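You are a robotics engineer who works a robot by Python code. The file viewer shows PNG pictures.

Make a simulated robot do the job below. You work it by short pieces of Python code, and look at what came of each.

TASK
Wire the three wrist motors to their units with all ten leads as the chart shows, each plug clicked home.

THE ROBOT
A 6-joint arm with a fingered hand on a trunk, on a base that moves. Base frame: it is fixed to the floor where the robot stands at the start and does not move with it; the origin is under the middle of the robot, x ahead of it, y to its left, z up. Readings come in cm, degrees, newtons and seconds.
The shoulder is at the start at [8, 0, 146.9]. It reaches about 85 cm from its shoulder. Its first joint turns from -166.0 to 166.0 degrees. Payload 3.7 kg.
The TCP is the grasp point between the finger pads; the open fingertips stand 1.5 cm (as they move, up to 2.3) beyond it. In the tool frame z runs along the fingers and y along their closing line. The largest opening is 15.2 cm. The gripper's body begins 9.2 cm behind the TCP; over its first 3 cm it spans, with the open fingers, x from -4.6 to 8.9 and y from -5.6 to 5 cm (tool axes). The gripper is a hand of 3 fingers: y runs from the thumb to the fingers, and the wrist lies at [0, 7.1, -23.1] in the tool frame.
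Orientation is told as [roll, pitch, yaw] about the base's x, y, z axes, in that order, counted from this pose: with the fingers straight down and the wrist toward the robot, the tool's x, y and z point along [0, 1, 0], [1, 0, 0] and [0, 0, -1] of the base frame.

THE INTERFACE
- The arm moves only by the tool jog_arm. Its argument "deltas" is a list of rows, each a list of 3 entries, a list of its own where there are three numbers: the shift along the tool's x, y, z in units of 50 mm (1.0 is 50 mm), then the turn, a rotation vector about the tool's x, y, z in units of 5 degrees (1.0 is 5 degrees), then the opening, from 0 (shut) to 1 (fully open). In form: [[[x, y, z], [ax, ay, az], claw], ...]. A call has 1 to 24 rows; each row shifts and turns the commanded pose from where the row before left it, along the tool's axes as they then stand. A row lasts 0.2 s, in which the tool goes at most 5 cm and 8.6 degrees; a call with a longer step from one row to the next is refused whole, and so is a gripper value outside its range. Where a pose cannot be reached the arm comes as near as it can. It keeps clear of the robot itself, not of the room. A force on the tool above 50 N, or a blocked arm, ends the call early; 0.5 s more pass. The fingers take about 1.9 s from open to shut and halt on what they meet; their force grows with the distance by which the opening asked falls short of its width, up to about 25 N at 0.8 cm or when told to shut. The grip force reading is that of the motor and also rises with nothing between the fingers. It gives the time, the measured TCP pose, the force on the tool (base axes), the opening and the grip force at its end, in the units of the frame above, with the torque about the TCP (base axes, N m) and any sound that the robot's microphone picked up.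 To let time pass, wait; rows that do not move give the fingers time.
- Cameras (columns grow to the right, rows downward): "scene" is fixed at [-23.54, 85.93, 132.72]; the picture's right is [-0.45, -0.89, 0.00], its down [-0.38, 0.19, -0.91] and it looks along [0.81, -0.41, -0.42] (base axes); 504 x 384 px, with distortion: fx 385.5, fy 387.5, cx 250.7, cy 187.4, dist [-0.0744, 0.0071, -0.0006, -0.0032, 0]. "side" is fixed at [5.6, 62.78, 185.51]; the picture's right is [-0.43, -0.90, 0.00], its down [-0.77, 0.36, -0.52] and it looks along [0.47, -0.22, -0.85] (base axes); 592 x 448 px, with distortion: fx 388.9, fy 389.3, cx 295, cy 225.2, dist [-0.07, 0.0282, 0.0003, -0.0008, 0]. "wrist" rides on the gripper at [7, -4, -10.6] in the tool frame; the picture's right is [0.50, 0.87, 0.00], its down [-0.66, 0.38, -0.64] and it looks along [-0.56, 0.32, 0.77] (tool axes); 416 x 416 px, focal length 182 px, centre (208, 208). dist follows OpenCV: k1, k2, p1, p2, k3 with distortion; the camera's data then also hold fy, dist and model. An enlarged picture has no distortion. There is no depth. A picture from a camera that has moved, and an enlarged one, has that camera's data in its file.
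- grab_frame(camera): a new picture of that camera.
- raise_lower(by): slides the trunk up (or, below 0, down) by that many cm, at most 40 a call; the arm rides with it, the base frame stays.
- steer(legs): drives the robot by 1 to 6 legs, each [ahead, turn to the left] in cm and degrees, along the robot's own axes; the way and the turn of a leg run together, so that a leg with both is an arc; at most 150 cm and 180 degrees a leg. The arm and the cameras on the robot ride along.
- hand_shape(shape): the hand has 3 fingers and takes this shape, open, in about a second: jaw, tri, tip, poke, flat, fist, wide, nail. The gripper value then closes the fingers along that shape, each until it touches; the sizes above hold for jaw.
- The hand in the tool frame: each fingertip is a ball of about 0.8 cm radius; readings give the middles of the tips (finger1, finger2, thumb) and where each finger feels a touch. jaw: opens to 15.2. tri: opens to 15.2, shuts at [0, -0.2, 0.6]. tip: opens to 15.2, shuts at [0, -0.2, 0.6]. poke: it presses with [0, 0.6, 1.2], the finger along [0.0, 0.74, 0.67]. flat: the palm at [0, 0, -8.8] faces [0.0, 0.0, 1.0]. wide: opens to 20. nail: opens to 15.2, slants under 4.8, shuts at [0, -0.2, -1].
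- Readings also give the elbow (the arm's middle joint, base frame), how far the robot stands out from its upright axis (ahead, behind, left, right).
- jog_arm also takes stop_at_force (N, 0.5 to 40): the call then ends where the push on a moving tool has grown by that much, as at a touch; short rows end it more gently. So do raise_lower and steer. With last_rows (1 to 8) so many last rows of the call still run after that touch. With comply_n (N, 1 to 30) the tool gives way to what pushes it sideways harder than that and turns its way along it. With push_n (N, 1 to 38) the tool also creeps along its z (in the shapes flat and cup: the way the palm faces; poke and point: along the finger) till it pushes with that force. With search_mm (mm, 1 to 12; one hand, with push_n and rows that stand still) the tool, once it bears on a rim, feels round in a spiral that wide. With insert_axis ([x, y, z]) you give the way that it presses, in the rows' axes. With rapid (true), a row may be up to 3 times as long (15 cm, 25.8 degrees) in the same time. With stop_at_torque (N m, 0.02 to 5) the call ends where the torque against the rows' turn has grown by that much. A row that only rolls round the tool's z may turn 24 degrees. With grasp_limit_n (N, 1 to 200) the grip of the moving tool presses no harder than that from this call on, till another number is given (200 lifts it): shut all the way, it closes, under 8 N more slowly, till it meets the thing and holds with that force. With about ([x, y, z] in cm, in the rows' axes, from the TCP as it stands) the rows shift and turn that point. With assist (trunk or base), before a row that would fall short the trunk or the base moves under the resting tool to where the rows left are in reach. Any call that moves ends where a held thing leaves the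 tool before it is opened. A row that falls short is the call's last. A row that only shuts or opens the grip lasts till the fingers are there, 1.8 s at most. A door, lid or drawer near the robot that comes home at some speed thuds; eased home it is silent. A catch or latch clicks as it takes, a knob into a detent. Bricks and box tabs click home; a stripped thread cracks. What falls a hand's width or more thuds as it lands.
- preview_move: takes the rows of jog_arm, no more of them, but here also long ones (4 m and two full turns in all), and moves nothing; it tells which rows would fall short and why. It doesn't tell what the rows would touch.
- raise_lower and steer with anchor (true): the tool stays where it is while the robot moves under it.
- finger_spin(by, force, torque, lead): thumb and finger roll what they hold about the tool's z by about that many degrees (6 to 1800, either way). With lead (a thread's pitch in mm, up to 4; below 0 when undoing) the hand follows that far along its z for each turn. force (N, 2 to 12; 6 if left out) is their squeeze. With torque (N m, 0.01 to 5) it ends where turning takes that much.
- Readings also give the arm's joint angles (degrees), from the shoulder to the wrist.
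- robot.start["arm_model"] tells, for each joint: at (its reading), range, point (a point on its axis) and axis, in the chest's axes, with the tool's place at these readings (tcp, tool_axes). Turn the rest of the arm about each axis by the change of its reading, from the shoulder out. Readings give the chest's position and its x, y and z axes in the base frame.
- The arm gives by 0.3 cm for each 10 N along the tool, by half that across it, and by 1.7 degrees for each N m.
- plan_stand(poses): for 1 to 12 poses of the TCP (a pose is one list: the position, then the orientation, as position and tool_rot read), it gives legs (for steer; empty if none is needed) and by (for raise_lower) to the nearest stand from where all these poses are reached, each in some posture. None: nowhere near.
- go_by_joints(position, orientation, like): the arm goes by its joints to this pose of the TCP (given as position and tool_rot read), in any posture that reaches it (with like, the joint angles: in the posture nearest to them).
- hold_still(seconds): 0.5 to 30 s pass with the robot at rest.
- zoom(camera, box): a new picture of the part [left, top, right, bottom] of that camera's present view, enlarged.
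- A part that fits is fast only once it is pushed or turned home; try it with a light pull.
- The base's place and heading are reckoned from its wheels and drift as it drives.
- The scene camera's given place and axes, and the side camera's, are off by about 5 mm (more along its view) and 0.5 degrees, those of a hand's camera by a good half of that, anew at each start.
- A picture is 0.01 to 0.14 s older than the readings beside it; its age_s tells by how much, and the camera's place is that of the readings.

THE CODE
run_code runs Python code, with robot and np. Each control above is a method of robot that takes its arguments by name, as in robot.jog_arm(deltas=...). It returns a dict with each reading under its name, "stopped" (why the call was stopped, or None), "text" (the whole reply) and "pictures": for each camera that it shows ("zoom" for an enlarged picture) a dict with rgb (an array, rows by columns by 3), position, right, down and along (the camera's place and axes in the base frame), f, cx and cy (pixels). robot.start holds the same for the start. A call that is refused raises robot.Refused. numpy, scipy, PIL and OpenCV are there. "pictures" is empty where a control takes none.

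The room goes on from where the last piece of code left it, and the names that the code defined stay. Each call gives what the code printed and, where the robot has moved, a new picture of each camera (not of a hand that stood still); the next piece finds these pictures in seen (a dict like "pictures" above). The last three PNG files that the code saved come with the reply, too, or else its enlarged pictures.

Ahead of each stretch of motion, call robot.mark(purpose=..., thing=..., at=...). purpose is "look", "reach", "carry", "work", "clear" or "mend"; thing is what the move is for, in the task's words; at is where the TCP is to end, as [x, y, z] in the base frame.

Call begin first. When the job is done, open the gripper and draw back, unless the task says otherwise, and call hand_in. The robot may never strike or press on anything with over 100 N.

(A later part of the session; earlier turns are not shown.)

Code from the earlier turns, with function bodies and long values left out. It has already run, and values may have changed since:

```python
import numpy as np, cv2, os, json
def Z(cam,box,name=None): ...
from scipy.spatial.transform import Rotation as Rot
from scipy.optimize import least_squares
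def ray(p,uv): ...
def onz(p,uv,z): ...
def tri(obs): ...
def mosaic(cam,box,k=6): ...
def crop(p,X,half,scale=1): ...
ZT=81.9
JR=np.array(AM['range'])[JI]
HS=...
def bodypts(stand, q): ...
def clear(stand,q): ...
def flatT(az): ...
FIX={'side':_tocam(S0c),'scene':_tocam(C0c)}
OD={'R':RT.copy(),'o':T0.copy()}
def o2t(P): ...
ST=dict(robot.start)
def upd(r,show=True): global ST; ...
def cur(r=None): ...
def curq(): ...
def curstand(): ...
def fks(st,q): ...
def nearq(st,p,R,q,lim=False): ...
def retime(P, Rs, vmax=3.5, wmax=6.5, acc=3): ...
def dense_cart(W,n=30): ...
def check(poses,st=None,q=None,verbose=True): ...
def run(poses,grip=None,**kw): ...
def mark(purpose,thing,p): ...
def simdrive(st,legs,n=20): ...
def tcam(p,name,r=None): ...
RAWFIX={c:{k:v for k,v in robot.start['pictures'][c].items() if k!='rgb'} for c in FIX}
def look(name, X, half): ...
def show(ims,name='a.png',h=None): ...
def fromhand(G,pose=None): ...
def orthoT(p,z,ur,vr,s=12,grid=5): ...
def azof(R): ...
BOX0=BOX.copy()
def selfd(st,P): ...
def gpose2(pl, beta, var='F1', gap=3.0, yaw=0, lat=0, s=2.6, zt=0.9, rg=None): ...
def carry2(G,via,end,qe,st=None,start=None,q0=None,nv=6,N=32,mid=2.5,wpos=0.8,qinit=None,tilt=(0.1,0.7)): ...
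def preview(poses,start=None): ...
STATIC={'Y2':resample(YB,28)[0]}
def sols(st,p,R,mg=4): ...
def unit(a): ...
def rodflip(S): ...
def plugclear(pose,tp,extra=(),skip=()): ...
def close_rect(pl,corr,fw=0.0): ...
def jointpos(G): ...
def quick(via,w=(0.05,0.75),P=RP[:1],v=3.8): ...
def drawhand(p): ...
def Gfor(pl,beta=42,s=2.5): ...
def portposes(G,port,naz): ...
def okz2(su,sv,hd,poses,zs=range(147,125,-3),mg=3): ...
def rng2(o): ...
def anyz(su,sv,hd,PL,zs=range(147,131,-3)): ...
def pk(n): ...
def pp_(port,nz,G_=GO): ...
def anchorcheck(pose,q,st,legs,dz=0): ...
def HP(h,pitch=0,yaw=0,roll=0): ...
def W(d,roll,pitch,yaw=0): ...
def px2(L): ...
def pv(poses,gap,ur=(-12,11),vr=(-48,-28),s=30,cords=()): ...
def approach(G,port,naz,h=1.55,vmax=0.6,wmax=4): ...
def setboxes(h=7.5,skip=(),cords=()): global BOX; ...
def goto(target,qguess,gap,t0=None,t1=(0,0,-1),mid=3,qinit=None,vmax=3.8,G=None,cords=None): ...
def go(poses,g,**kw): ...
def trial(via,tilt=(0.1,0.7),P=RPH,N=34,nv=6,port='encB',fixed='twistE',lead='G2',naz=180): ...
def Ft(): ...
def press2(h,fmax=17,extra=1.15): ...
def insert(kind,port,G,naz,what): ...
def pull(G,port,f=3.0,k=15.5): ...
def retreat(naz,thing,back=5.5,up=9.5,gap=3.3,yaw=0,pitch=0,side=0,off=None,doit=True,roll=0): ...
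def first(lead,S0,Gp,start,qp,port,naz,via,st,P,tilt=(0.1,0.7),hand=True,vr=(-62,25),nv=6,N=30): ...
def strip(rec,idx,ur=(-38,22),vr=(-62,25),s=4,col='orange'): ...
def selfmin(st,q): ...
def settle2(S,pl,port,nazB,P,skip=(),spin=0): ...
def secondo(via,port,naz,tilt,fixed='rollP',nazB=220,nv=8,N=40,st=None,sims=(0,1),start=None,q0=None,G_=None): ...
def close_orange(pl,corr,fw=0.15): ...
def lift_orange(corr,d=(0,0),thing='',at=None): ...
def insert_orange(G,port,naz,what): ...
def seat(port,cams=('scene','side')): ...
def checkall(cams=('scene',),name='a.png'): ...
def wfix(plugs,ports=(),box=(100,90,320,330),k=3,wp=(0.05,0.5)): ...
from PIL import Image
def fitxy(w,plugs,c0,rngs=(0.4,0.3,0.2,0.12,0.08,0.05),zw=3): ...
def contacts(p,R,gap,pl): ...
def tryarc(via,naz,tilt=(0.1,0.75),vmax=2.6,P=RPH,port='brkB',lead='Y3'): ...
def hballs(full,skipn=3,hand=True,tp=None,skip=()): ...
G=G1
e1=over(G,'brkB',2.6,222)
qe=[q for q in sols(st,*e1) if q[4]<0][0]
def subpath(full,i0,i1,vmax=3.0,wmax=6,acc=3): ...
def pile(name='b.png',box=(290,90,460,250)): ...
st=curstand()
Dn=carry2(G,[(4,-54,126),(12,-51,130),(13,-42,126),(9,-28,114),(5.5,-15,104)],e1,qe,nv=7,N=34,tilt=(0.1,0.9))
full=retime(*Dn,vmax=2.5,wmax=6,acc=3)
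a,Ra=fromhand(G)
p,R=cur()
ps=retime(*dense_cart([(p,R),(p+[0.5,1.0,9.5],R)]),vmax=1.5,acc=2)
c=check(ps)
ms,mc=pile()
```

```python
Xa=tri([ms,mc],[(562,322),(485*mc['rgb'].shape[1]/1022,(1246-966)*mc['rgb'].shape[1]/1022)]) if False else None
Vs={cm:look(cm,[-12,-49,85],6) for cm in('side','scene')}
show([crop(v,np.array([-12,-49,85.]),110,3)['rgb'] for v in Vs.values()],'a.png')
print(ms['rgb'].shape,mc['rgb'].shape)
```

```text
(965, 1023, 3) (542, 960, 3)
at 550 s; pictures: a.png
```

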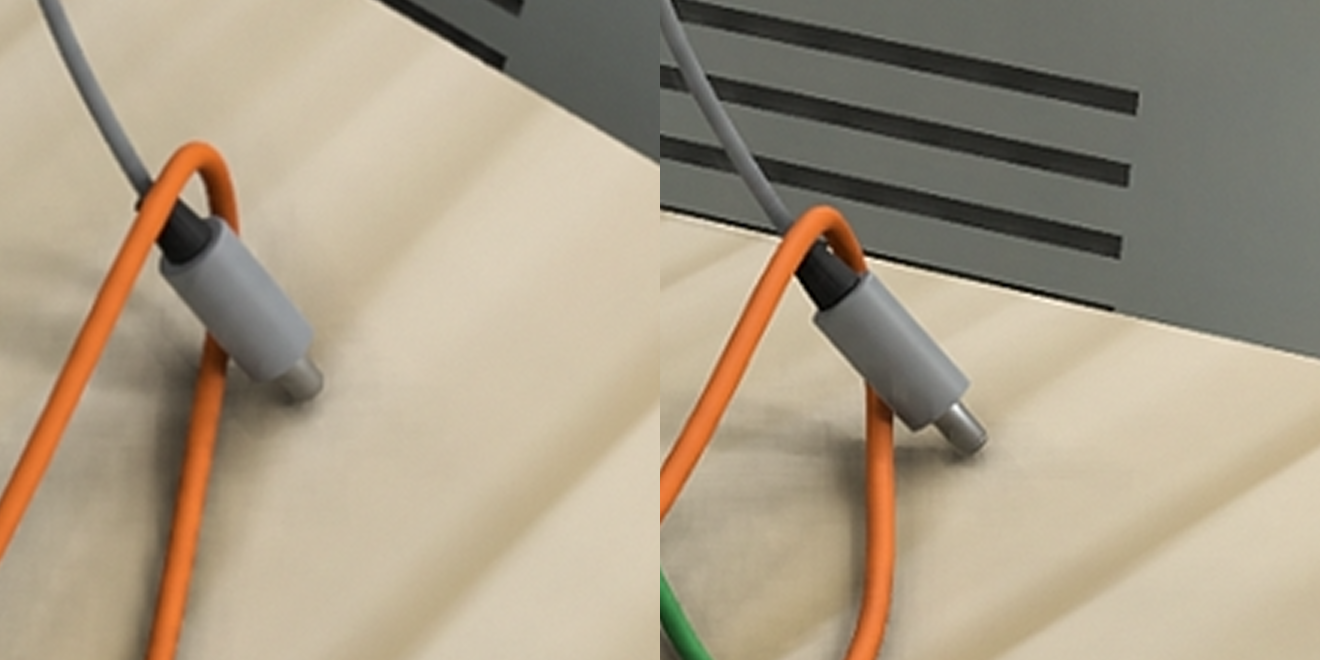

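```python
k=3
v1=crop(Vs['side'],np.array([-12,-49,85.]),110,3); v2=crop(Vs['scene'],np.array([-12,-49,85.]),110,3)
print('pin',tri([(v1,(305,388)),(v2,(970-660,440))])); print('boot',tri([(v1,(152,195)),(v2,(795-660,238))])); print('Utip',tri([(v1,(200,153)),(v2,(824-660,217))]))
st=curstand()
for (u,v) in[(2,-52),(-2,-53),(-6,-53),(2,-46)]:
    for az in(-80,-95,-110,-125,-140,-160):
        pl_=('grey',np.array([u,v,ZT+0.78]),flatT(az)); pg_,Rg_=gpose2(pl_,42,gap=2.5,s=2.4)
        S_=[q for q in sols(st,pg_,Rg_) if q[4]<0]
        print(u,v,az,[q.round().astype(int).tolist() for q in S_],[np.round(clear(st,q),1).tolist() for q in S_])
```

```text
pin (array([-11.39194039, -49.86891881,  82.25616984]), [0.0019035267064815202, 0.0019035267064764067])
boot (array([ -7.75715502, -48.3020904 ,  86.3475983 ]), [0.028570616365591783, 0.02857061636560507])
Utip (array([ -7.73969344, -49.76599206,  86.42220732]), [0.12132528006883679, 0.12132528006883422])
2 -52 -80 [[-25, 9, 65, -23, -37, 138]] [[4.8, 15.3]]
2 -52 -95 [[-28, 18, 51, -38, -42, 165]] [[3.4, 15.1]]
2 -52 -110 [] []
2 -52 -125 [] []
2 -52 -140 [] []
2 -52 -160 [] []
-2 -53 -80 [[-23, 2, 74, -20, -38, 133]] [[4.8, 15.3]]
-2 -53 -95 [[-27, 10, 64, -35, -44, 159]] [[4.8, 15.3]]
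-2 -53 -110 [] []
-2 -53 -125 [] []
-2 -53 -140 [] []
-2 -53 -160 [] []
-6 -53 -80 [[-22, -5, 82, -19, -38, 132]] [[4.8, 15.3]]
-6 -53 -95 [[-27, 2, 74, -34, -46, 157]] [[4.8, 15.3]]
-6 -53 -110 [] []
-6 -53 -125 [[-27, 22, 45, -46, -58, -168]] [[4.8, 13.9]]
-6 -53 -140 [] []
-6 -53 -160 [] []
2 -46 -80 [[-36, 10, 64, -31, -41, 152]] [[4.8, 14.3]]
2 -46 -95 [] []
2 -46 -110 [] []
2 -46 -125 [] []
2 -46 -140 [] []
2 -46 -160 [] []
at 550 s; pictures: none, as the robot has not moved
```

```python
def qfor(G,tail,q0,wq=np.array([1,1,1,1,1,1.]),mg=7,st=None,pitch=None):
    st=st or curstand()
    def cost(q):
        p,R=fks(st,q); a,Ra=fromhand(G,(p,R)); m=np.minimum(q-JR[:,0],JR[:,1]-q)
        return np.r_[(a-5*Ra[:,2]-tail)*5,(q-q0)*0.05*wq,np.maximum(mg-m,0)*2,[] if pitch is None else [(np.degrees(np.arcsin(Ra[2,2]))-pitch)*0.2]]
    return least_squares(cost,q0).x
a,Ra=fromhand(G); print('tail now',a-5*Ra[:,2],azof(Ra))
q0=nearq(st,*cur(),curq())
for tail in[(-8,-54,151),(-5,-54,151),(-2,-54,150.5)]:
    q=qfor(G,np.array(tail,float),q0); p_,R_=fks(st,q); a,Ra=fromhand(G,(p_,R_)); print(q.round(),a.round(1),round(azof(Ra)),np.degrees(np.arcsin(Ra[2,2])).round(),np.round(clear(st,q),1),(selfd(st,bodypts(st,q)[0])-bodypts(st,q)[1]).min().round(1))
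w=tcam(robot.grab_frame(camera='wrist')['pictures']['wrist'],'wrist'); sd=tcam(mosaic('side',[300,0,420,150]),'side'); show([cv2.resize(w['rgb'],None,fx=2,fy=2),sd['rgb']],'a.png')
```

```text
tail now [ 11.17323651 -45.30279729 142.01648567] -80.18546098006964
[ -35.   43.  140.  -98.  -69. -165.] [ -9.9 -57.5 148. ] -118 -37.0 [38.5 25.9] 7.5
[ -34.   43.  140.  -89.  -69. -165.] [ -6.4 -57.8 148. ] -111 -36.0 [36.6 26.2] 7.5
[ -32.   42.  140.  -80.  -69. -165.] [ -3.  -57.9 147.6] -104 -36.0 [34.8 26.5] 7.5
at 554 s; pictures: a.png
```

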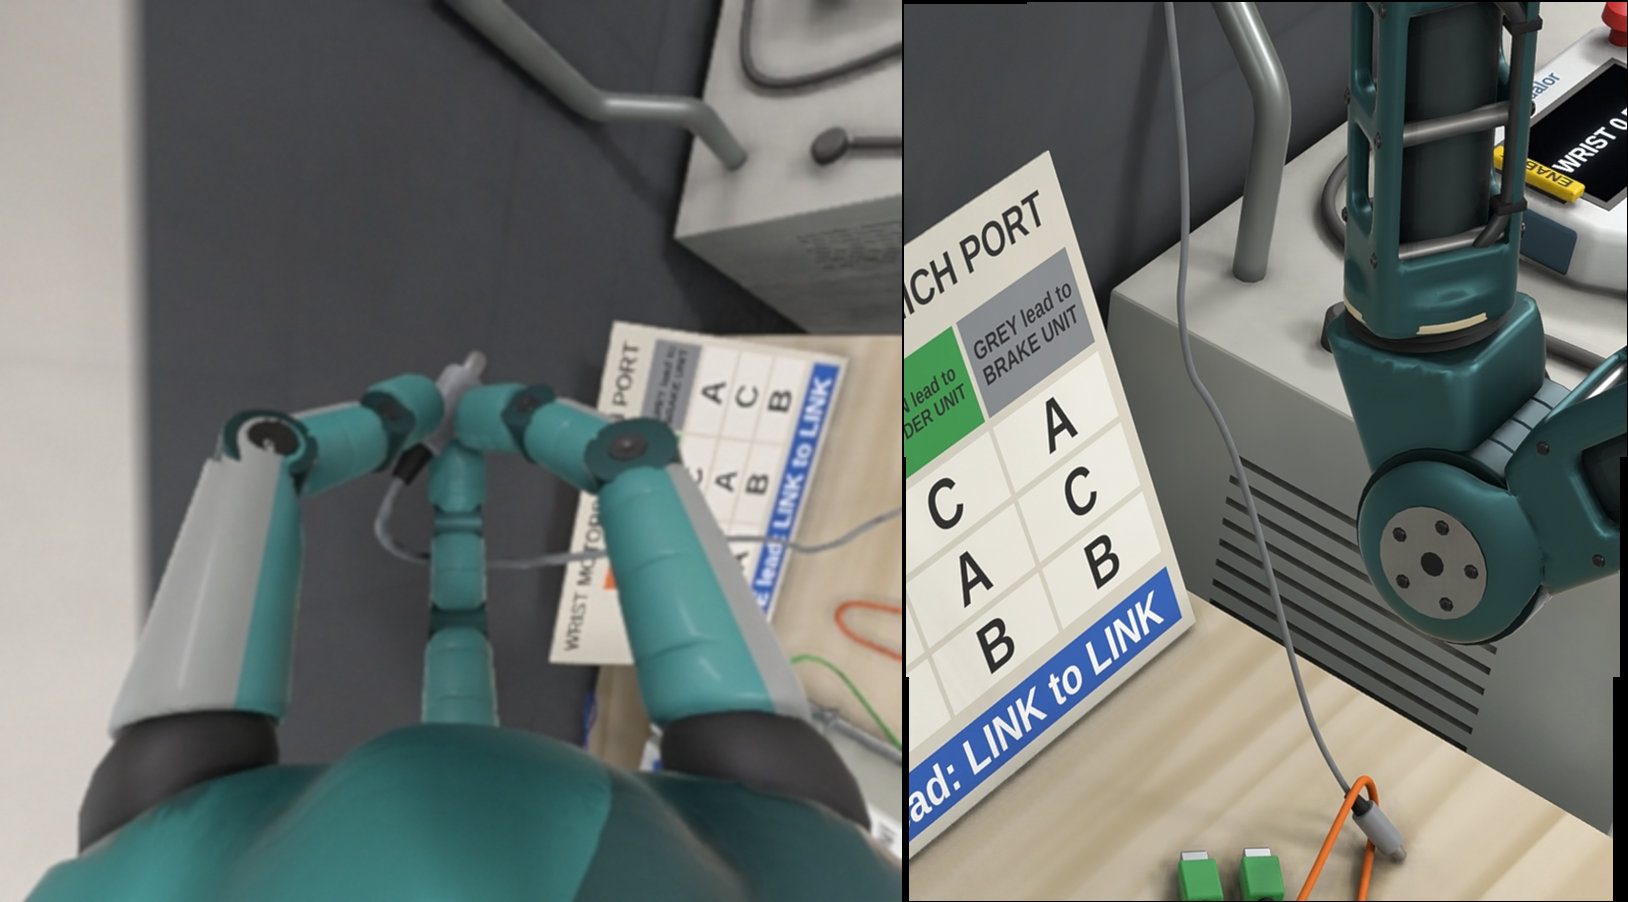

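```python
def linecl(q,a,b):
    P_,r_=bodypts(st,q); m=P_[:,2]<a[2]-4; d=b-a; t=np.clip((P_[m]-a)@d/(d@d),0,1); return (np.linalg.norm(P_[m]-a-t[:,None]*d,axis=1)-r_[m]).min().round(1)
print(o2t(np.array(ST['elbow'])).round(1))
for tail in[(-6,-55,149),(-3,-54,149),(-1,-53,148.5)]:
    q=qfor(G,np.array(tail,float),q0); p_,R_=fks(st,q); a,Ra=fromhand(G,(p_,R_)); h=np.array(tail)-4*unit(np.r_[Ra[:2,2],0][None])[0]
    print(q.round(),a.round(1),round(azof(Ra)),h.round(1),linecl(q,h,np.array([-9,-49,86.])),linecl(q,h,np.r_[h[:2],82]))
    P_,r_=bodypts(st,q); print(P_[::4].round().astype(int).tolist())
```

```text
[-17.3 -34.5 120.2]
[ -33.   41.  140.  -91.  -71. -165.] [ -7.8 -58.6 146. ] -116 [ -4.2 -51.4 149. ] 13.1 15.1
[[-10, -46, 151], [-11, -39, 151], [-15, -33, 127], [-12, -33, 148], [-20, -33, 127]]
[ -33.   40.  140.  -83.  -70. -165.] [ -4.3 -57.8 146. ] -108 [ -1.7 -50.2 149. ] 13.2 15.5
[[-9, -45, 151], [-11, -39, 151], [-15, -33, 127], [-12, -33, 148], [-20, -33, 127]]
[ -33.   40.  140.  -78.  -70. -165.] [ -1.9 -56.9 145.5] -104 [-1.000e-01 -4.910e+01  1.485e+02] 13.4 15.7
[[-7, -45, 151], [-10, -39, 150], [-15, -33, 127], [-12, -32, 148], [-20, -33, 127]]
at 554 s; pictures: none, as the robot has not moved
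```

```python
q1=qfor(G,np.array([-5,-54.5,149.3]),q0); F=[fks(st,q0+(q1-q0)*t) for t in np.linspace(0,1,41)]
Dj=(np.array([x for x,y in F]),Rot.from_matrix(np.array([y for x,y in F])))
ps=retime(*Dj,vmax=2.2,wmax=5,acc=3); c=check(ps)
if c and preview(ps):
    r=run(ps); print(r['fingertips'])
ms,mc=pile()
```

```text
rows 12 margins [131.  83.   7.  75.  45.   3.] hand 24.9 arm 25.3 maxdq 5 end [ -33.   41.  140.  -89.  -70. -165.]
   preview: every row is in reach
t=557.0 tcp [ -5.61 -55.85 147.45] F [-0.5  0.2 -0.2] gap 0.99 ff 0.1 q [ -33   41  140  -86  -70 -166] zc 146.08 | joints allow a turn about the tool's z of: [90.0, 0.0] ; stopped in row 12: the held thing left the tool; the commanded pose is now the measured one
   left [-1.02  0.02  0.09] 2.39
[[1.24, 0.77, 0.57], [-1.22, 0.72, 0.68], [0.02, -1.34, 0.66]]
at 558 s; pictures: scene, wrist, side, b.png
```

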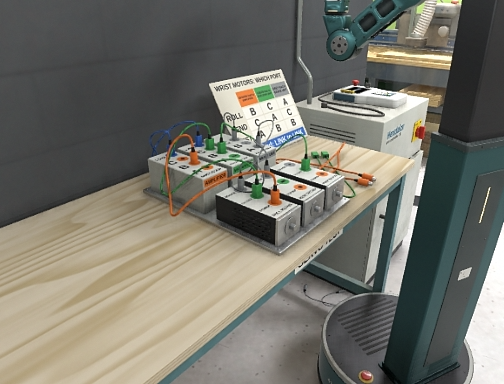

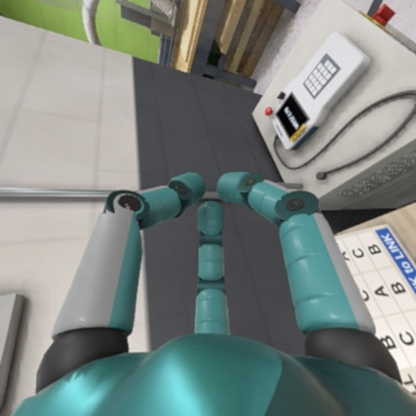

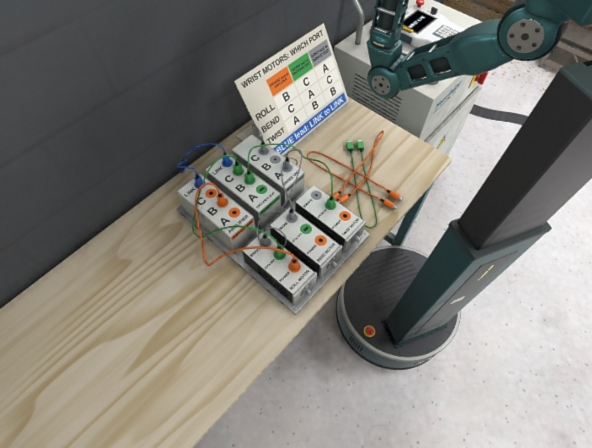

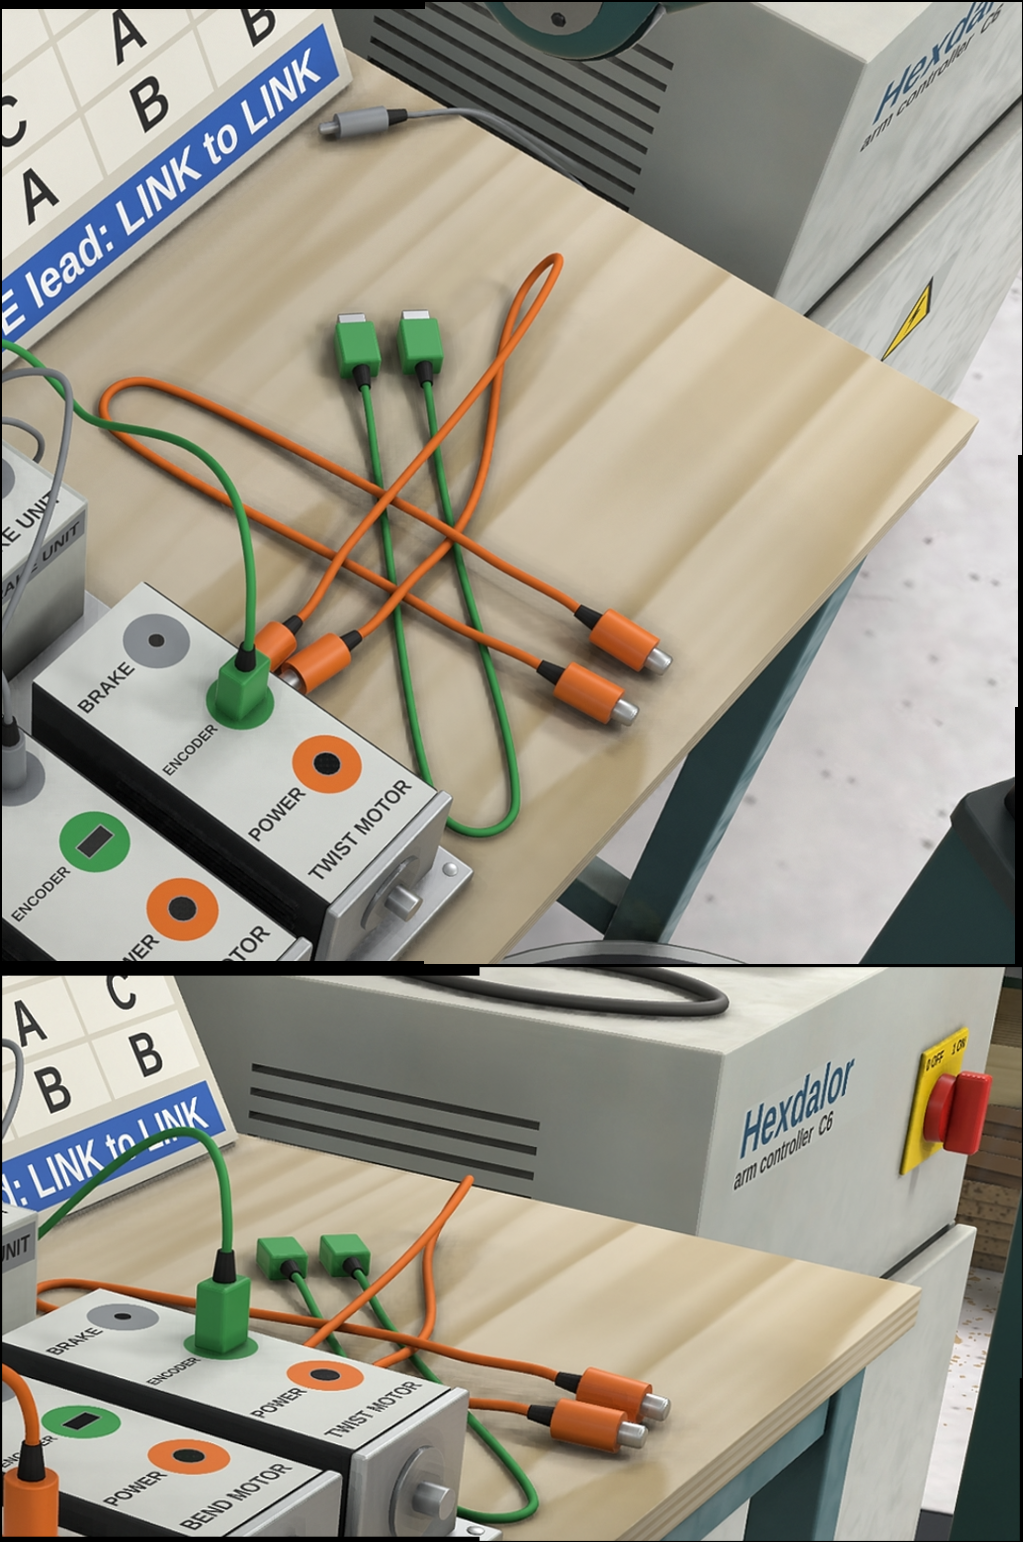

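```python
for c in ['scene','side']:
    r_=robot.grab_frame(camera=c); im=r_['pictures'][c]['rgb']
    Image.fromarray(im).resize((im.shape[1]*2,im.shape[0]*2),Image.LANCZOS).save(f'v_{c}.png')
fz=tcam(mosaic('scene',[270,240,420,340]),'scene'); Image.fromarray(fz['rgb']).save('b.png')
print(r['text'])
```

```text
time: 557.0
position: [86.8, -12.44, 147.7]
tool_rot: [-36.6, 66.3, 92.0]
force: [-0.5, 0.0, -0.2]
moment: [-0.01, 0.01, 0.0]
finger_gap: 0.99
finger_force: 0.1
shape: jaw
fingertips: [[1.24, 0.77, 0.57], [-1.22, 0.72, 0.68], [0.02, -1.34, 0.66]]
joint angles: [-32.8, 40.7, 0.0, 139.7, -86.3, -70.1, -165.6]
elbow: [69.58, 5.23, 122.44]
joints allow a turn about the tool's z of: [90.0, 0.0]
trunk travel left (down, up): [-82.1, 1.9]
robot x, y, heading: [39.68, -5.54, -5.2]
stands out: [50.7, 26.8, 30.4, 30.4]
chest position: [39.34, -5.4, 146.08]
chest axes: [[0.996, -0.0894, -0.0001], [0.0894, 0.996, -0.0001], [0.0001, 0.0001, 1.0]]
stopped in row 12: the held thing left the tool; the commanded pose is now the measured one
at 558 s; pictures: v_scene.png, v_side.png, b.png
```

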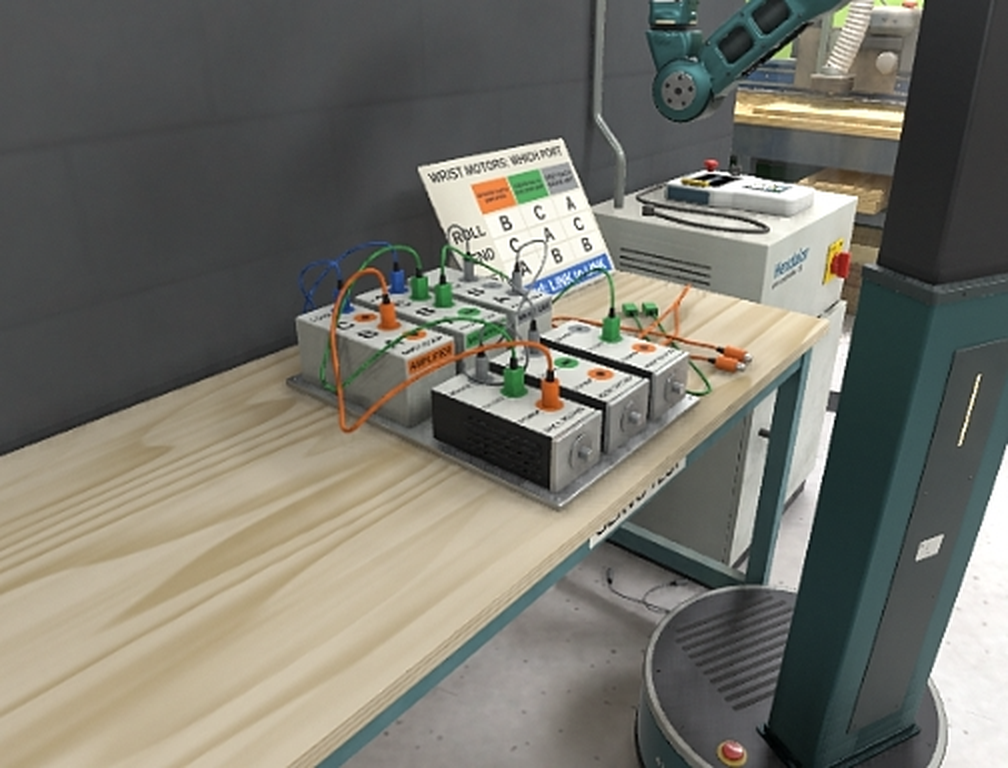

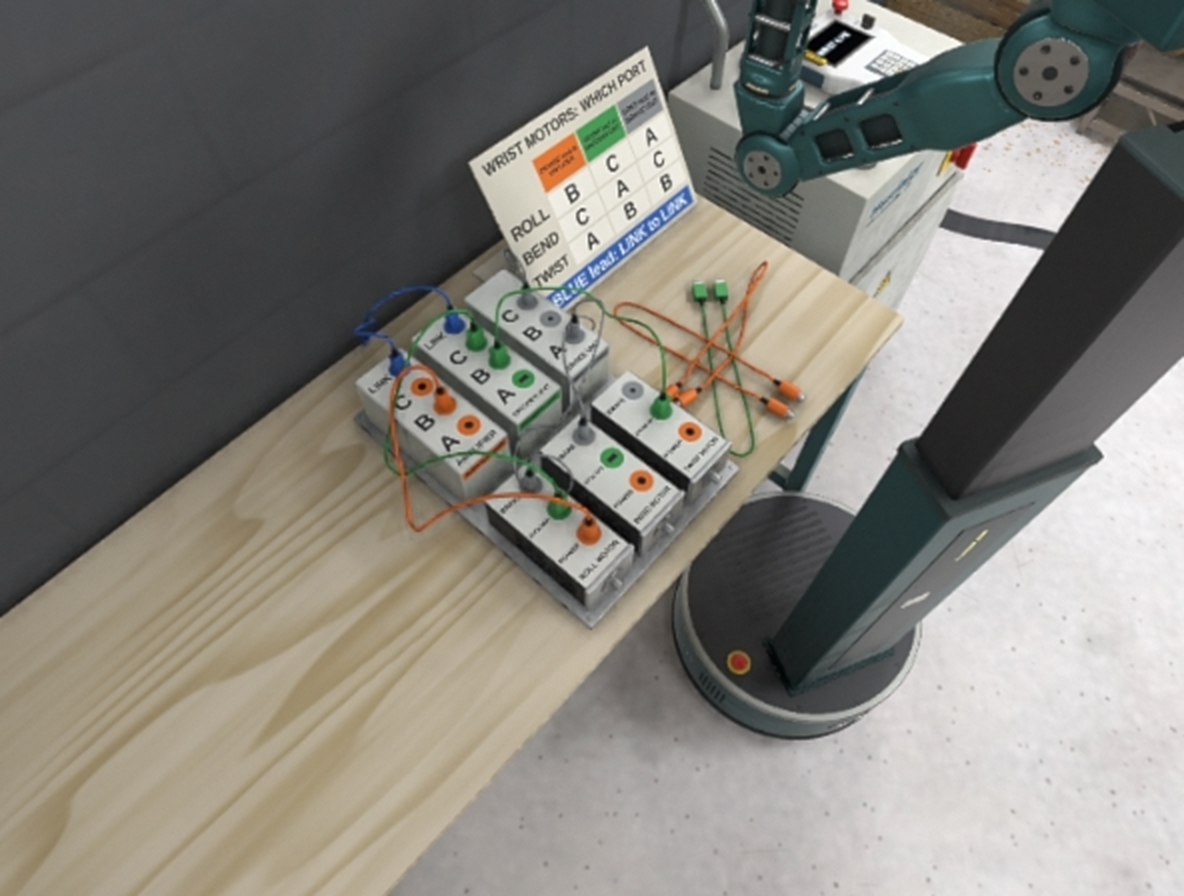

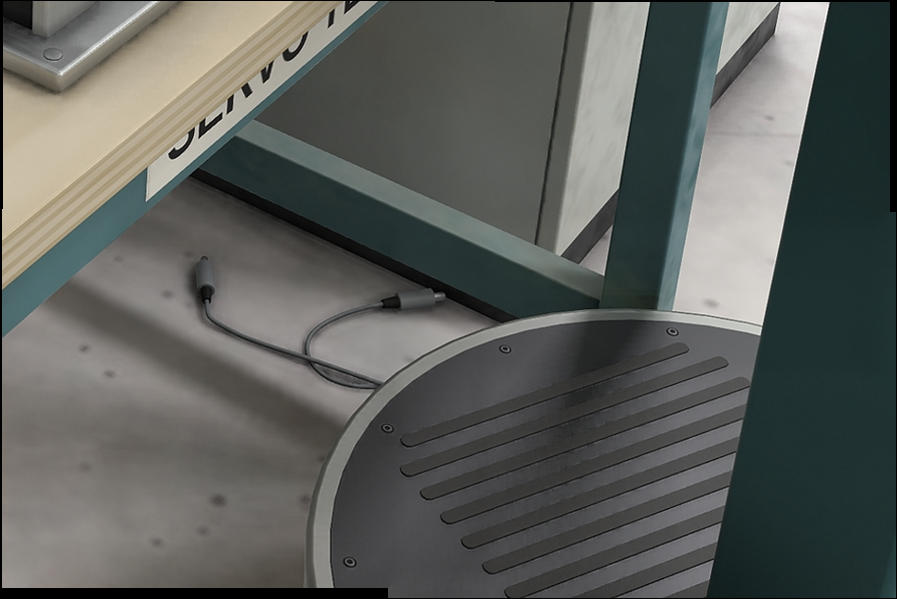

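```python
for nm,px in dict(pinA=(203,257),bootA=(208,303),pinB=(445,296),bootB=(383,304),c1=(305,355),c2=(382,385),c3=(215,325),c4=(320,325)).items():
    print(nm,onz(fz,np.array(px,float),0.6).round(1))
print(OD)
print(FIX['scene'])
```

```text
pinA [ 10.3 -62.8   0.6]
bootA [  6.6 -57.8   0.6]
pinB [ -9.  -72.    0.6]
bootB [ -5.3 -67.6   0.6]
c1 [ -3.4 -57.6   0.6]
c2 [-10.2 -58.5   0.6]
c3 [  4.6 -55.8   0.6]
c4 [ -2.4 -61.7   0.6]
{'R': array([[ 0.92867292, -0.37089973,  0.        ],
       [ 0.37089973,  0.92867292,  0.        ],
       [ 0.        ,  0.        ,  1.        ]]), 'o': array([71.29146676, 41.50348621,  0.24985689])}
{'position': array([-71.4744762 ,  77.21620618, 132.71396251]), 'right': array([-0.76530915, -0.64369375, -0.00566775]), 'down': array([-0.27231206,  0.33168712, -0.90328617]), 'along': array([ 0.58326347, -0.68974606, -0.42905406])}
at 558 s; pictures: none, as the robot has not moved
```

```python
print(BOX0.round(1)); print(HS.round(1)); print(robot.start['arm_model'])
fs=tcam(mosaic('side',[330,150,470,380],k=4),'side'); Image.fromarray(fs['rgb']).save('a.png')
fz2=tcam(mosaic('scene',[280,130,504,384],k=4),'scene'); Image.fromarray(fz2['rgb']).save('b.png'); print(fs['rgb'].shape,fz2['rgb'].shape)
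```

```text
[[ -34.2   32.   -60.5  130.    60.    81.9]
 [ -31.    20.   -15.5   19.2   81.9   82.9]
 [  31.5   60.  -200.   200.     0.   250. ]
 [ -15.    40.  -135.   -71.     0.    98. ]
 [  -5.2   17.9    8.4   17.2   81.9   92.9]
 [ -30.5   -9.1    8.4   17.2   81.9   89.9]
 [  -5.2   17.9   -2.6    6.2   81.9   92.9]
 [ -30.5   -9.1   -2.6    6.2   81.9   89.9]
 [  -5.2   17.9  -13.6   -4.8   81.9   92.9]
 [ -30.5   -9.1  -13.6   -4.8   81.9   89.9]]
[[  0.    0.  -11.5   4.9]
 [  0.    0.5 -14.    4.6]
 [  7.   -4.  -10.6   1.9]
 [  5.5  -3.2 -12.    1.5]
 [  0.    2.6 -17.7   3.8]
 [  0.    4.8 -20.4   4.3]
 [  0.    7.1 -23.    4.8]]
{'at': [0.0, 7.4, 0.0, 66.47, -0.01, -113.87, -0.01], 'range': [[-164.0, 164.0], [-66.0, 124.0], [0.0, 0.0], [2.0, 147.0], [-164.0, 164.0], [-115.0, 55.0], [-172.0, 172.0]], 'point': [[8.0, 0.0, 9.83], [8.0, 0.0, 0.01], [9.32, 0.0, -10.15], [15.87, 0.0, -33.39], [22.94, 0.0, -39.08], [40.04, 0.0, -44.03], [35.54, 0.0, -49.39]], 'axis': [[0.0, 0.0, -1.0], [0.0, -1.0, 0.0], [0.0, 0.0, 0.0], [0.0, -1.0, 0.0], [0.9607, 0.0, -0.2778], [0.0, -1.0, 0.0002], [-0.6428, -0.0002, -0.766]], 'slides': [False, False, False, False, False, False, False], 'tcp': [32.97, 0.0, -67.08], 'tool_axes': [[-0.0001, 1.0, -0.0001], [1.0, 0.0001, 0.0], [0.0, -0.0001, -1.0]]}
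(920, 596, 3) (1005, 902, 3)
at 558 s; pictures: a.png, b.png
```

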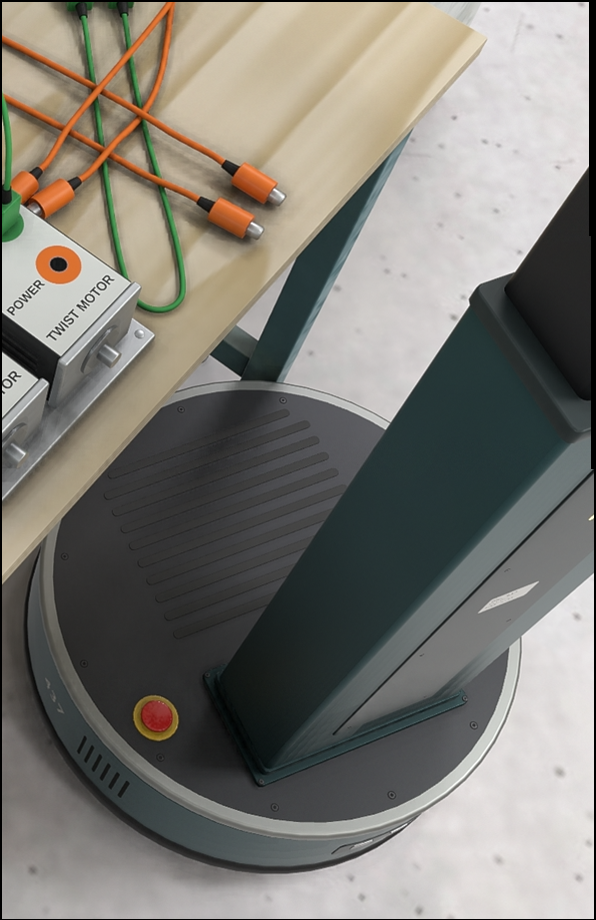

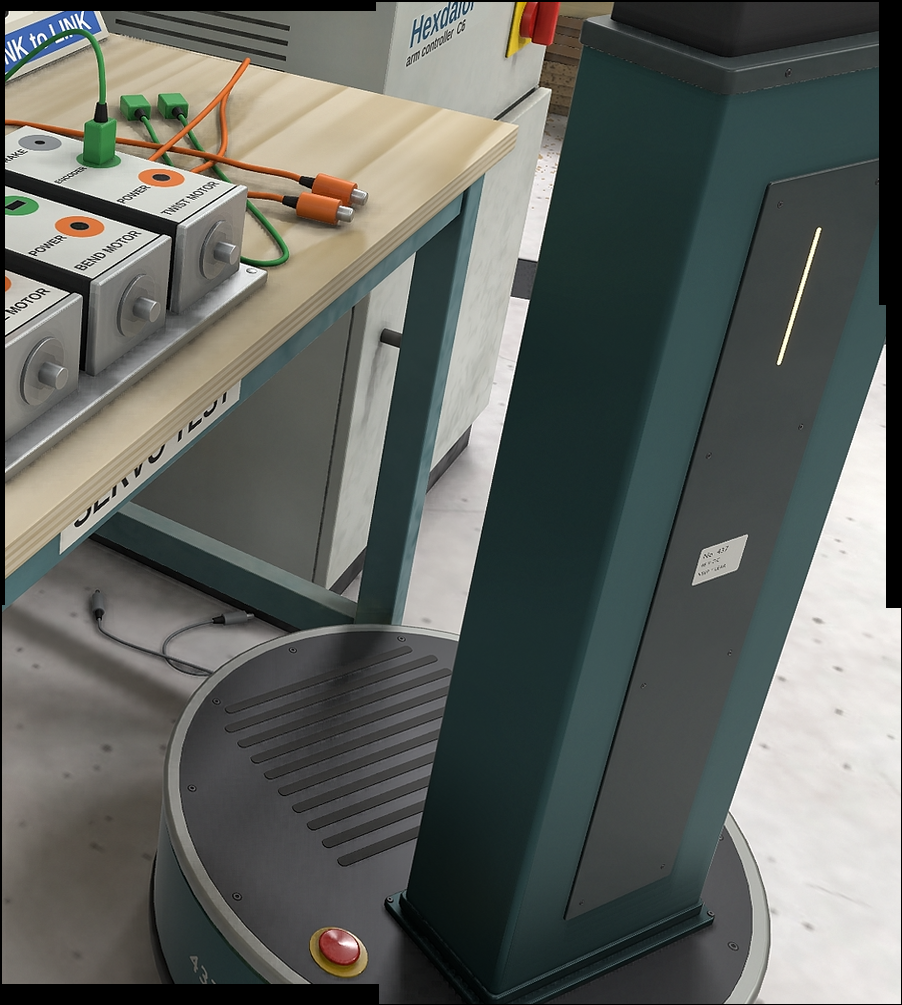

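```python
def onplane(p,uv,ax,val):
    d=ray(p,np.array(uv,float)); o=np.asarray(p['position']); return o+d*(val-o[ax])/d[ax]
print('button',tri([(fs,(157,715)),(fz2,(338,945))]))
print('screw1',tri([(fs,(283,400)),(fz2,(401,638))]),'screw2',tri([(fs,(181,410)),(fz2,(292,650))]))
print('table corner',tri([(fs,(487,40)),(fz2,(518,126))]))
# leg edges as vertical lines: intersect the two cameras' vertical planes
def vline(p1,uv1,p2,uv2):
    o1=np.asarray(p1['position'])[:2]; o2=np.asarray(p2['position'])[:2]; d1=ray(p1,np.array(uv1,float))[:2]; d2=ray(p2,np.array(uv2,float))[:2]
    t=np.linalg.solve(np.stack([d1,-d2],1),o2-o1); return o1+d1*t[0]
Image.fromarray(cv2.resize(fs['rgb'][250:420,190:360],None,fx=5,fy=5,interpolation=cv2.INTER_CUBIC)).save('a.png')
z1=tcam(Z('scene',[320,250,404,314]),'scene'); Image.fromarray(cv2.resize(z1['rgb'],None,fx=2,fy=2,interpolation=cv2.INTER_CUBIC)).save('b.png')
z2=tcam(Z('scene',[280,245,364,309]),'scene'); Image.fromarray(cv2.resize(z2['rgb'],None,fx=2,fy=2,interpolation=cv2.INTER_CUBIC)).save('c.png')
```

```text
button (array([-45.79213445, -10.83731127,  25.44643115]), [0.07051917992753326, 0.07051917992755286])
screw1 (array([-34.49737624, -51.62645762,  24.78479251]), [0.025751097253832202, 0.02575109725381262]) screw2 (array([-26.24921294, -42.35892813,  24.76009115]), [0.055921115139028504, 0.05592111513902866])
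table corner (array([-34.06448336, -60.01441395,  81.88043649]), [0.029634239540955582, 0.029634239540965068])
at 558 s; pictures: a.png, b.png, c.png
```

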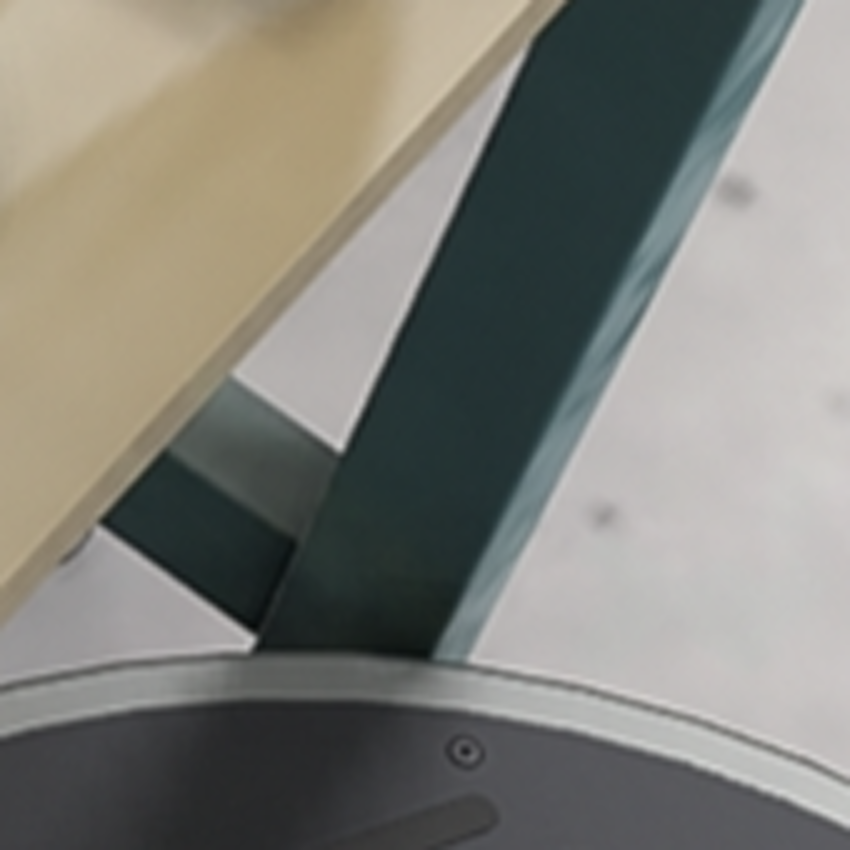

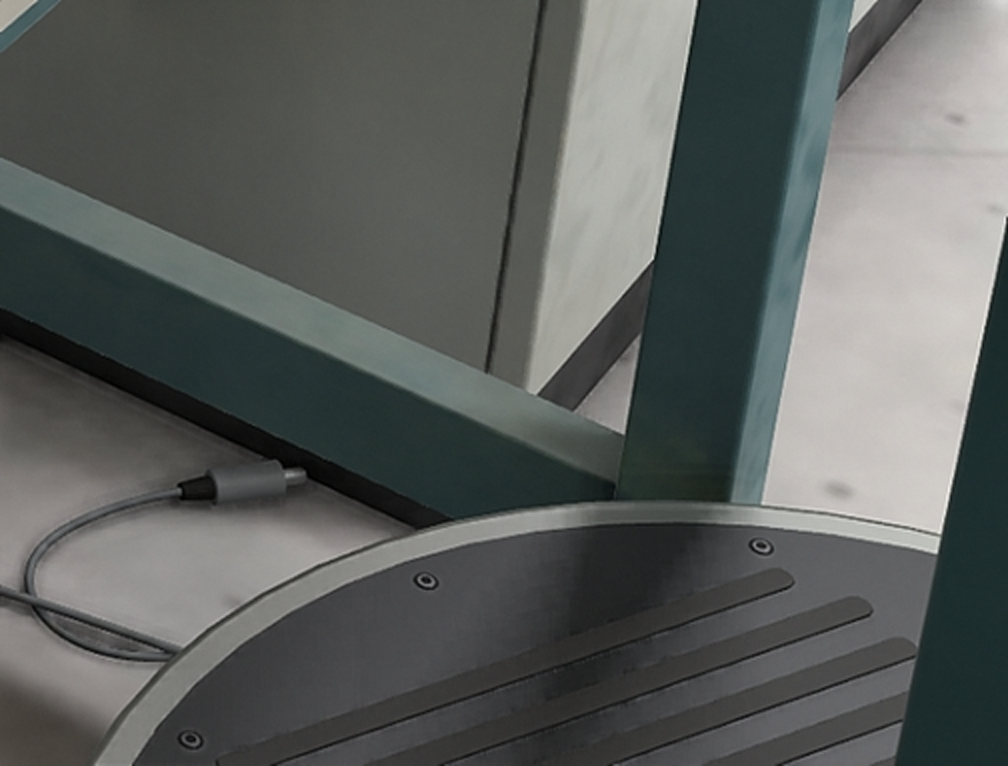

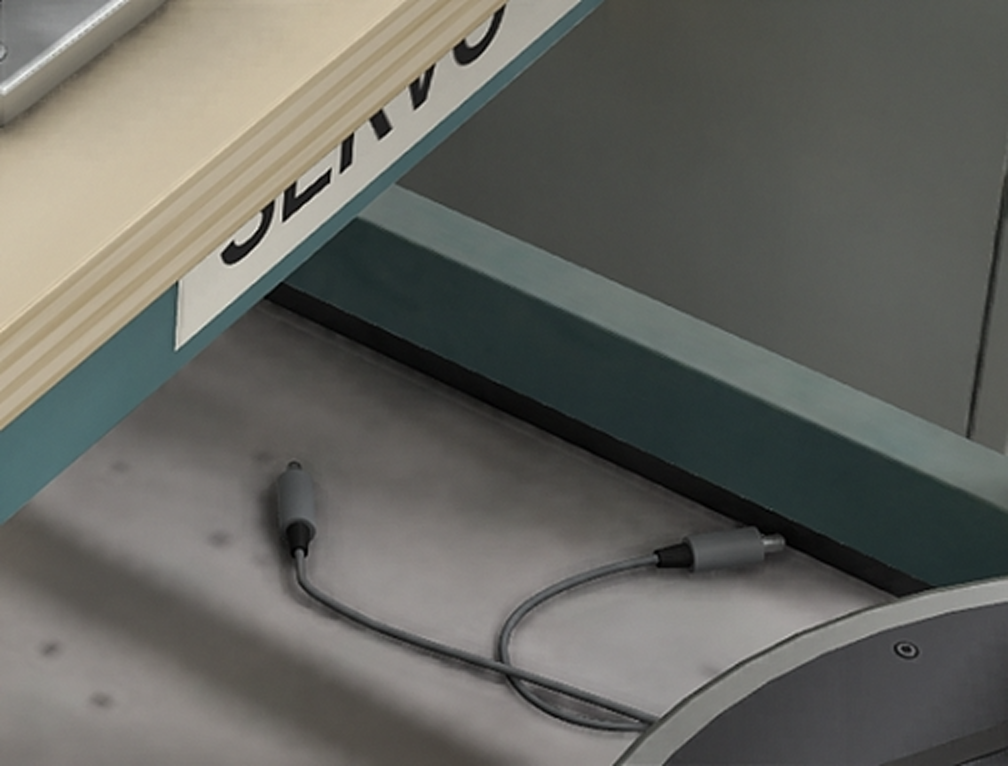

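```python
S=lambda x,y:(190+x/5,250+y/5)
H=lambda x,y:(x/2,y/2)
print('leg inner-rear edge',vline(fs,S(440,245),z1,H(660,220)).round(1),'inner-front',vline(fs,S(600,335),z1,H(775,250)).round(1),'outer-front',vline(fs,S(660,285),z1,H(807,250)).round(1))
print('bar top inner junction',tri([(fs,S(296,542)),(z1,H(617,485))]))
for nm,uv in dict(topinner=H(300,343),topouter=H(300,290),bottominner=H(300,447)).items():
    print(nm,[onplane(z1,uv,1,v).round(1).tolist() for v in(-55,-55.3,-58.5,-59)])
for nm,uv in dict(topinner=S(230,497),topouter=S(285,413),bottominner=S(180,580)).items():
    print(nm,[onplane(fs,uv,1,v).round(1).tolist() for v in(-55,-55.3,-58.5,-59)])
print('plinth bottom',[onz(z1,np.array(H(*x),float),0).round(1).tolist() for x in[(0,337),(400,523),(577,410),(920,3)]])
print('cord bit',onz(fs,np.array(S(75,555)),0.3).round(1))
print('apron bottom',[onplane(z2,H(*x),0,u).round(1).tolist() for x in[(300,265),(0,522)] for u in(-32.6,-32)])
print('label',[onplane(z2,H(*x),0,-32.7).round(1).tolist() for x in[(176,350),(178,285)]])
px=[(294,463),(298,553),(303,590),(360,622),(430,648),(500,668),(580,692),(650,718),(640,725),(580,724),(525,697),(502,655),(520,610),(580,578),(655,559),(785,543)]
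print([onz(z2,np.array(H(*x),float),0.4)[:2].round(1).tolist() for x in px])
```

```text
leg inner-rear edge [-28.3 -54.3] inner-front [-32.4 -54.2] outer-front [-32.2 -58.5]
bar top inner junction (array([-27.72725999, -56.02980468,  20.85998736]), [0.03145789072487546, 0.0314578907248727])
topinner [[-15.2, -55.0, 21.7], [-15.1, -55.3, 21.4], [-13.7, -58.5, 18.7], [-13.5, -59.0, 18.3]]
topouter [[-15.0, -55.0, 24.1], [-14.8, -55.3, 23.8], [-13.5, -58.5, 21.2], [-13.3, -59.0, 20.8]]
bottominner [[-15.8, -55.0, 16.9], [-15.6, -55.3, 16.6], [-14.3, -58.5, 13.8], [-14.1, -59.0, 13.4]]
topinner [[-26.0, -55.0, 22.5], [-25.9, -55.3, 22.0], [-25.1, -58.5, 16.7], [-24.9, -59.0, 15.9]]
topouter [[-26.4, -55.0, 27.1], [-26.3, -55.3, 26.6], [-25.5, -58.5, 21.5], [-25.4, -59.0, 20.7]]
bottominner [[-25.7, -55.0, 17.8], [-25.6, -55.3, 17.3], [-24.7, -58.5, 11.9], [-24.6, -59.0, 11.1]]
plinth bottom [[6.6, -72.3, 0.0], [-13.4, -72.5, 0.0], [-16.1, -84.5, 0.0], [-16.0, -125.9, 0.0]]
cord bit [-20.3 -64.1   0.3]
apron bottom [[-32.6, 10.9, 75.2], [-32.0, 9.8, 74.3], [-32.6, 21.4, 75.3], [-32.0, 20.5, 74.4]]
label [[-32.7, 15.6, 75.9], [-32.7, 15.7, 77.6]]
[[10.3, -63.1], [7.0, -58.2], [5.5, -56.3], [2.6, -56.1], [-0.6, -56.7], [-3.5, -57.5], [-6.8, -58.4], [-9.8, -58.9], [-9.7, -58.2], [-7.7, -56.7], [-5.2, -56.7], [-3.1, -58.2], [-2.3, -61.1], [-3.3, -64.6], [-5.2, -67.7], [-9.0, -72.2]]
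at 558 s; pictures: none, as the robot has not moved
```

```python
sd=tcam(RAWFIX['side'],'side'); full_side=tcam(Z('side',[0,0,592,448]),'side'); full_scene=tcam(Z('scene',[0,0,504,384]),'scene')
a=orthoT(full_side,0,(-120,0),(-170,-10),s=5,grid=20); b=orthoT(full_scene,0,(-120,0),(-170,-10),s=5,grid=20); Image.fromarray(np.hstack([a,b])).save('a.png')
```

```text
at 558 s; pictures: a.png
```

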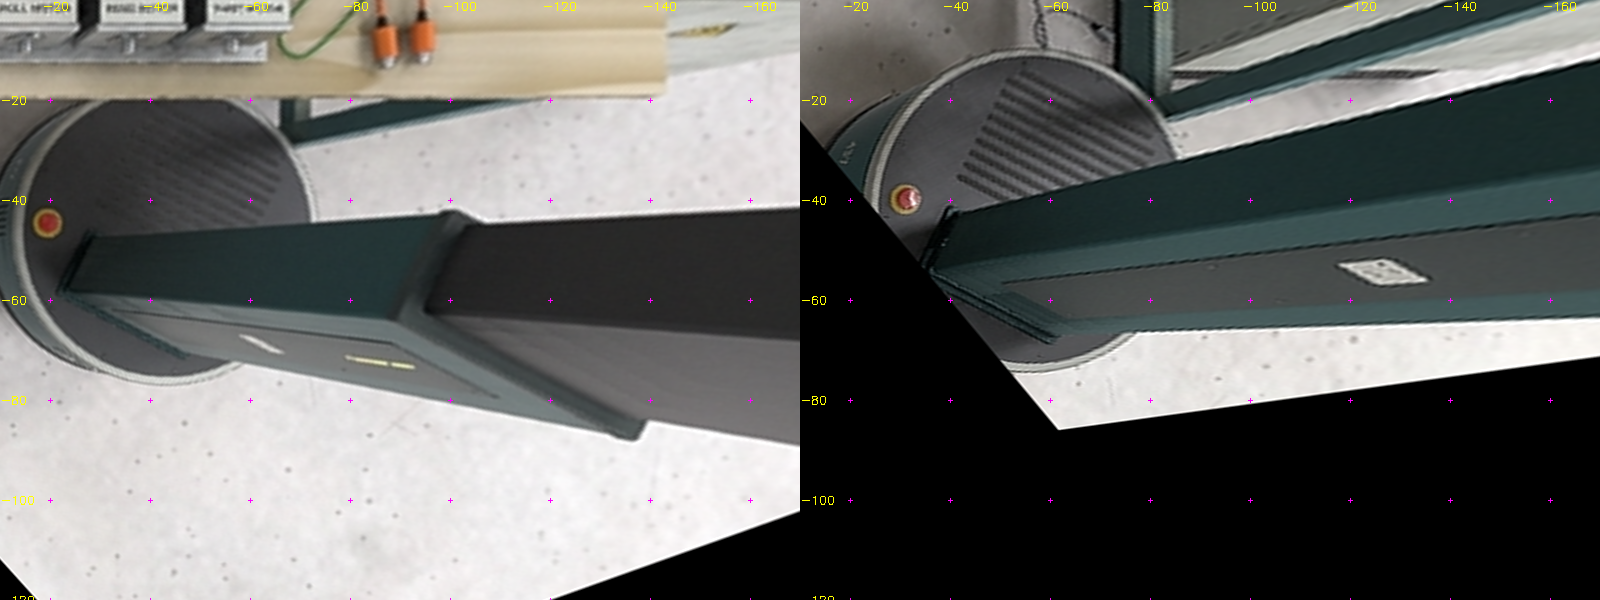

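```python
def basecl(s):
    d=np.array([max(-32.4-s[0],s[0]+28.3,0),max(-58.5-s[1],s[1]+54.3,0)]); d2=np.array([max(-22.5-s[0],0),max(s[1]+71,0)])
    return min(np.linalg.norm(d),np.linalg.norm(d2))-26.8
def planlegs(st,goal,x0):
    def cost(x):
        P=simdrive(st,x.reshape(-1,2),10); e=np.array(P[-1][:3])-goal; c0=basecl(st)
        cl=np.array([basecl(s) for s in P]); dist=np.array([np.hypot(s[0]-st[0],s[1]-st[1]) for s in P]); de=np.array([np.hypot(s[0]-goal[0],s[1]-goal[1]) for s in P])
        need=np.minimum(np.minimum(c0+0.4*dist,basecl(goal)+0.4*de),8)
        return np.r_[e*[3,3,1],x.reshape(-1,2)[:,0]*0.03,x.reshape(-1,2)[:,1]*0.02,np.maximum(need-cl,0)*3]
    x=least_squares(cost,np.array(x0,float).ravel()).x.reshape(-1,2); P=simdrive(st,x); print(x.round(1).tolist(),np.round(P[-1],1),'min base cl',round(min(basecl(s) for s in P[5:]),1)); return x,P
st=curstand(); print(np.round(st,1),basecl(st))
legs,P=planlegs(st,np.array([-77,-72,8.]),[[-22,95],[-38,-60]])
legs3,P3=planlegs(st,np.array([-77,-72,8.]),[[-12,90],[-32,5],[-12,-60]])
q=curq(); print(min(min(clear(s,q)) for s in P),min(min(clear(s,q)) for s in P3))
```

```text
[-47.1 -31.7 -26.9 145.8] 0.13719461287622536
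[[-42.1, 147.2], [-22.7, -112.2]] [-77.  -71.9   8.1 145.8] min base cl 7.9
[[-15.8, 85.3], [-43.6, 10.2], [4.5, -60.6]] [-77.  -72.    8.  145.8] min base cl 3.7
19.664728958232 19.21426755809743
at 558 s; pictures: none, as the robot has not moved
```

```python
legs,P=planlegs(st,np.array([-76,-77,30.]),[[-16,100],[-40,-20],[-8,-25]])
legsb,Pb=planlegs(st,np.array([-76,-77,30.]),[[-20,115],[-42,-58]])
print(min(min(clear(s,q)) for s in P),min(min(clear(s,q)) for s in Pb))
```

```text
[[-16.4, 85.0], [-37.3, 29.3], [-7.3, -57.4]] [-76.  -77.   30.  145.8] min base cl 3.9
[[-40.5, 143.3], [-27.1, -86.3]] [-76.  -76.9  30.1 145.8] min base cl 7.9
19.250579445983664 19.69815653277206
at 558 s; pictures: none, as the robot has not moved
```

```python
mark('mend','the fallen grey TWIST lead',[-27,-66,2])
r=upd(robot.steer(legs=[[float(a),float(b)] for a,b in legs.round(1)])); print(np.round(curstand(),1))
fz=tcam(mosaic('scene',[290,250,410,350]),'scene'); Image.fromarray(fz['rgb']).save('b.png')
fs=tcam(mosaic('side',[340,200,440,290]),'side'); Image.fromarray(fs['rgb']).save('a.png')
```

```text
t=567.0 tcp [-33.5  -55.05 147.35] F [ 1.1  0.3 -0.4] gap 0.99 ff 0.2 q [ -33   41  140  -86  -70 -165] zc 146.09 | 
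[-76.2 -76.7  30.  145.8]
at 567 s; pictures: scene, wrist, side, b.png, a.png
```

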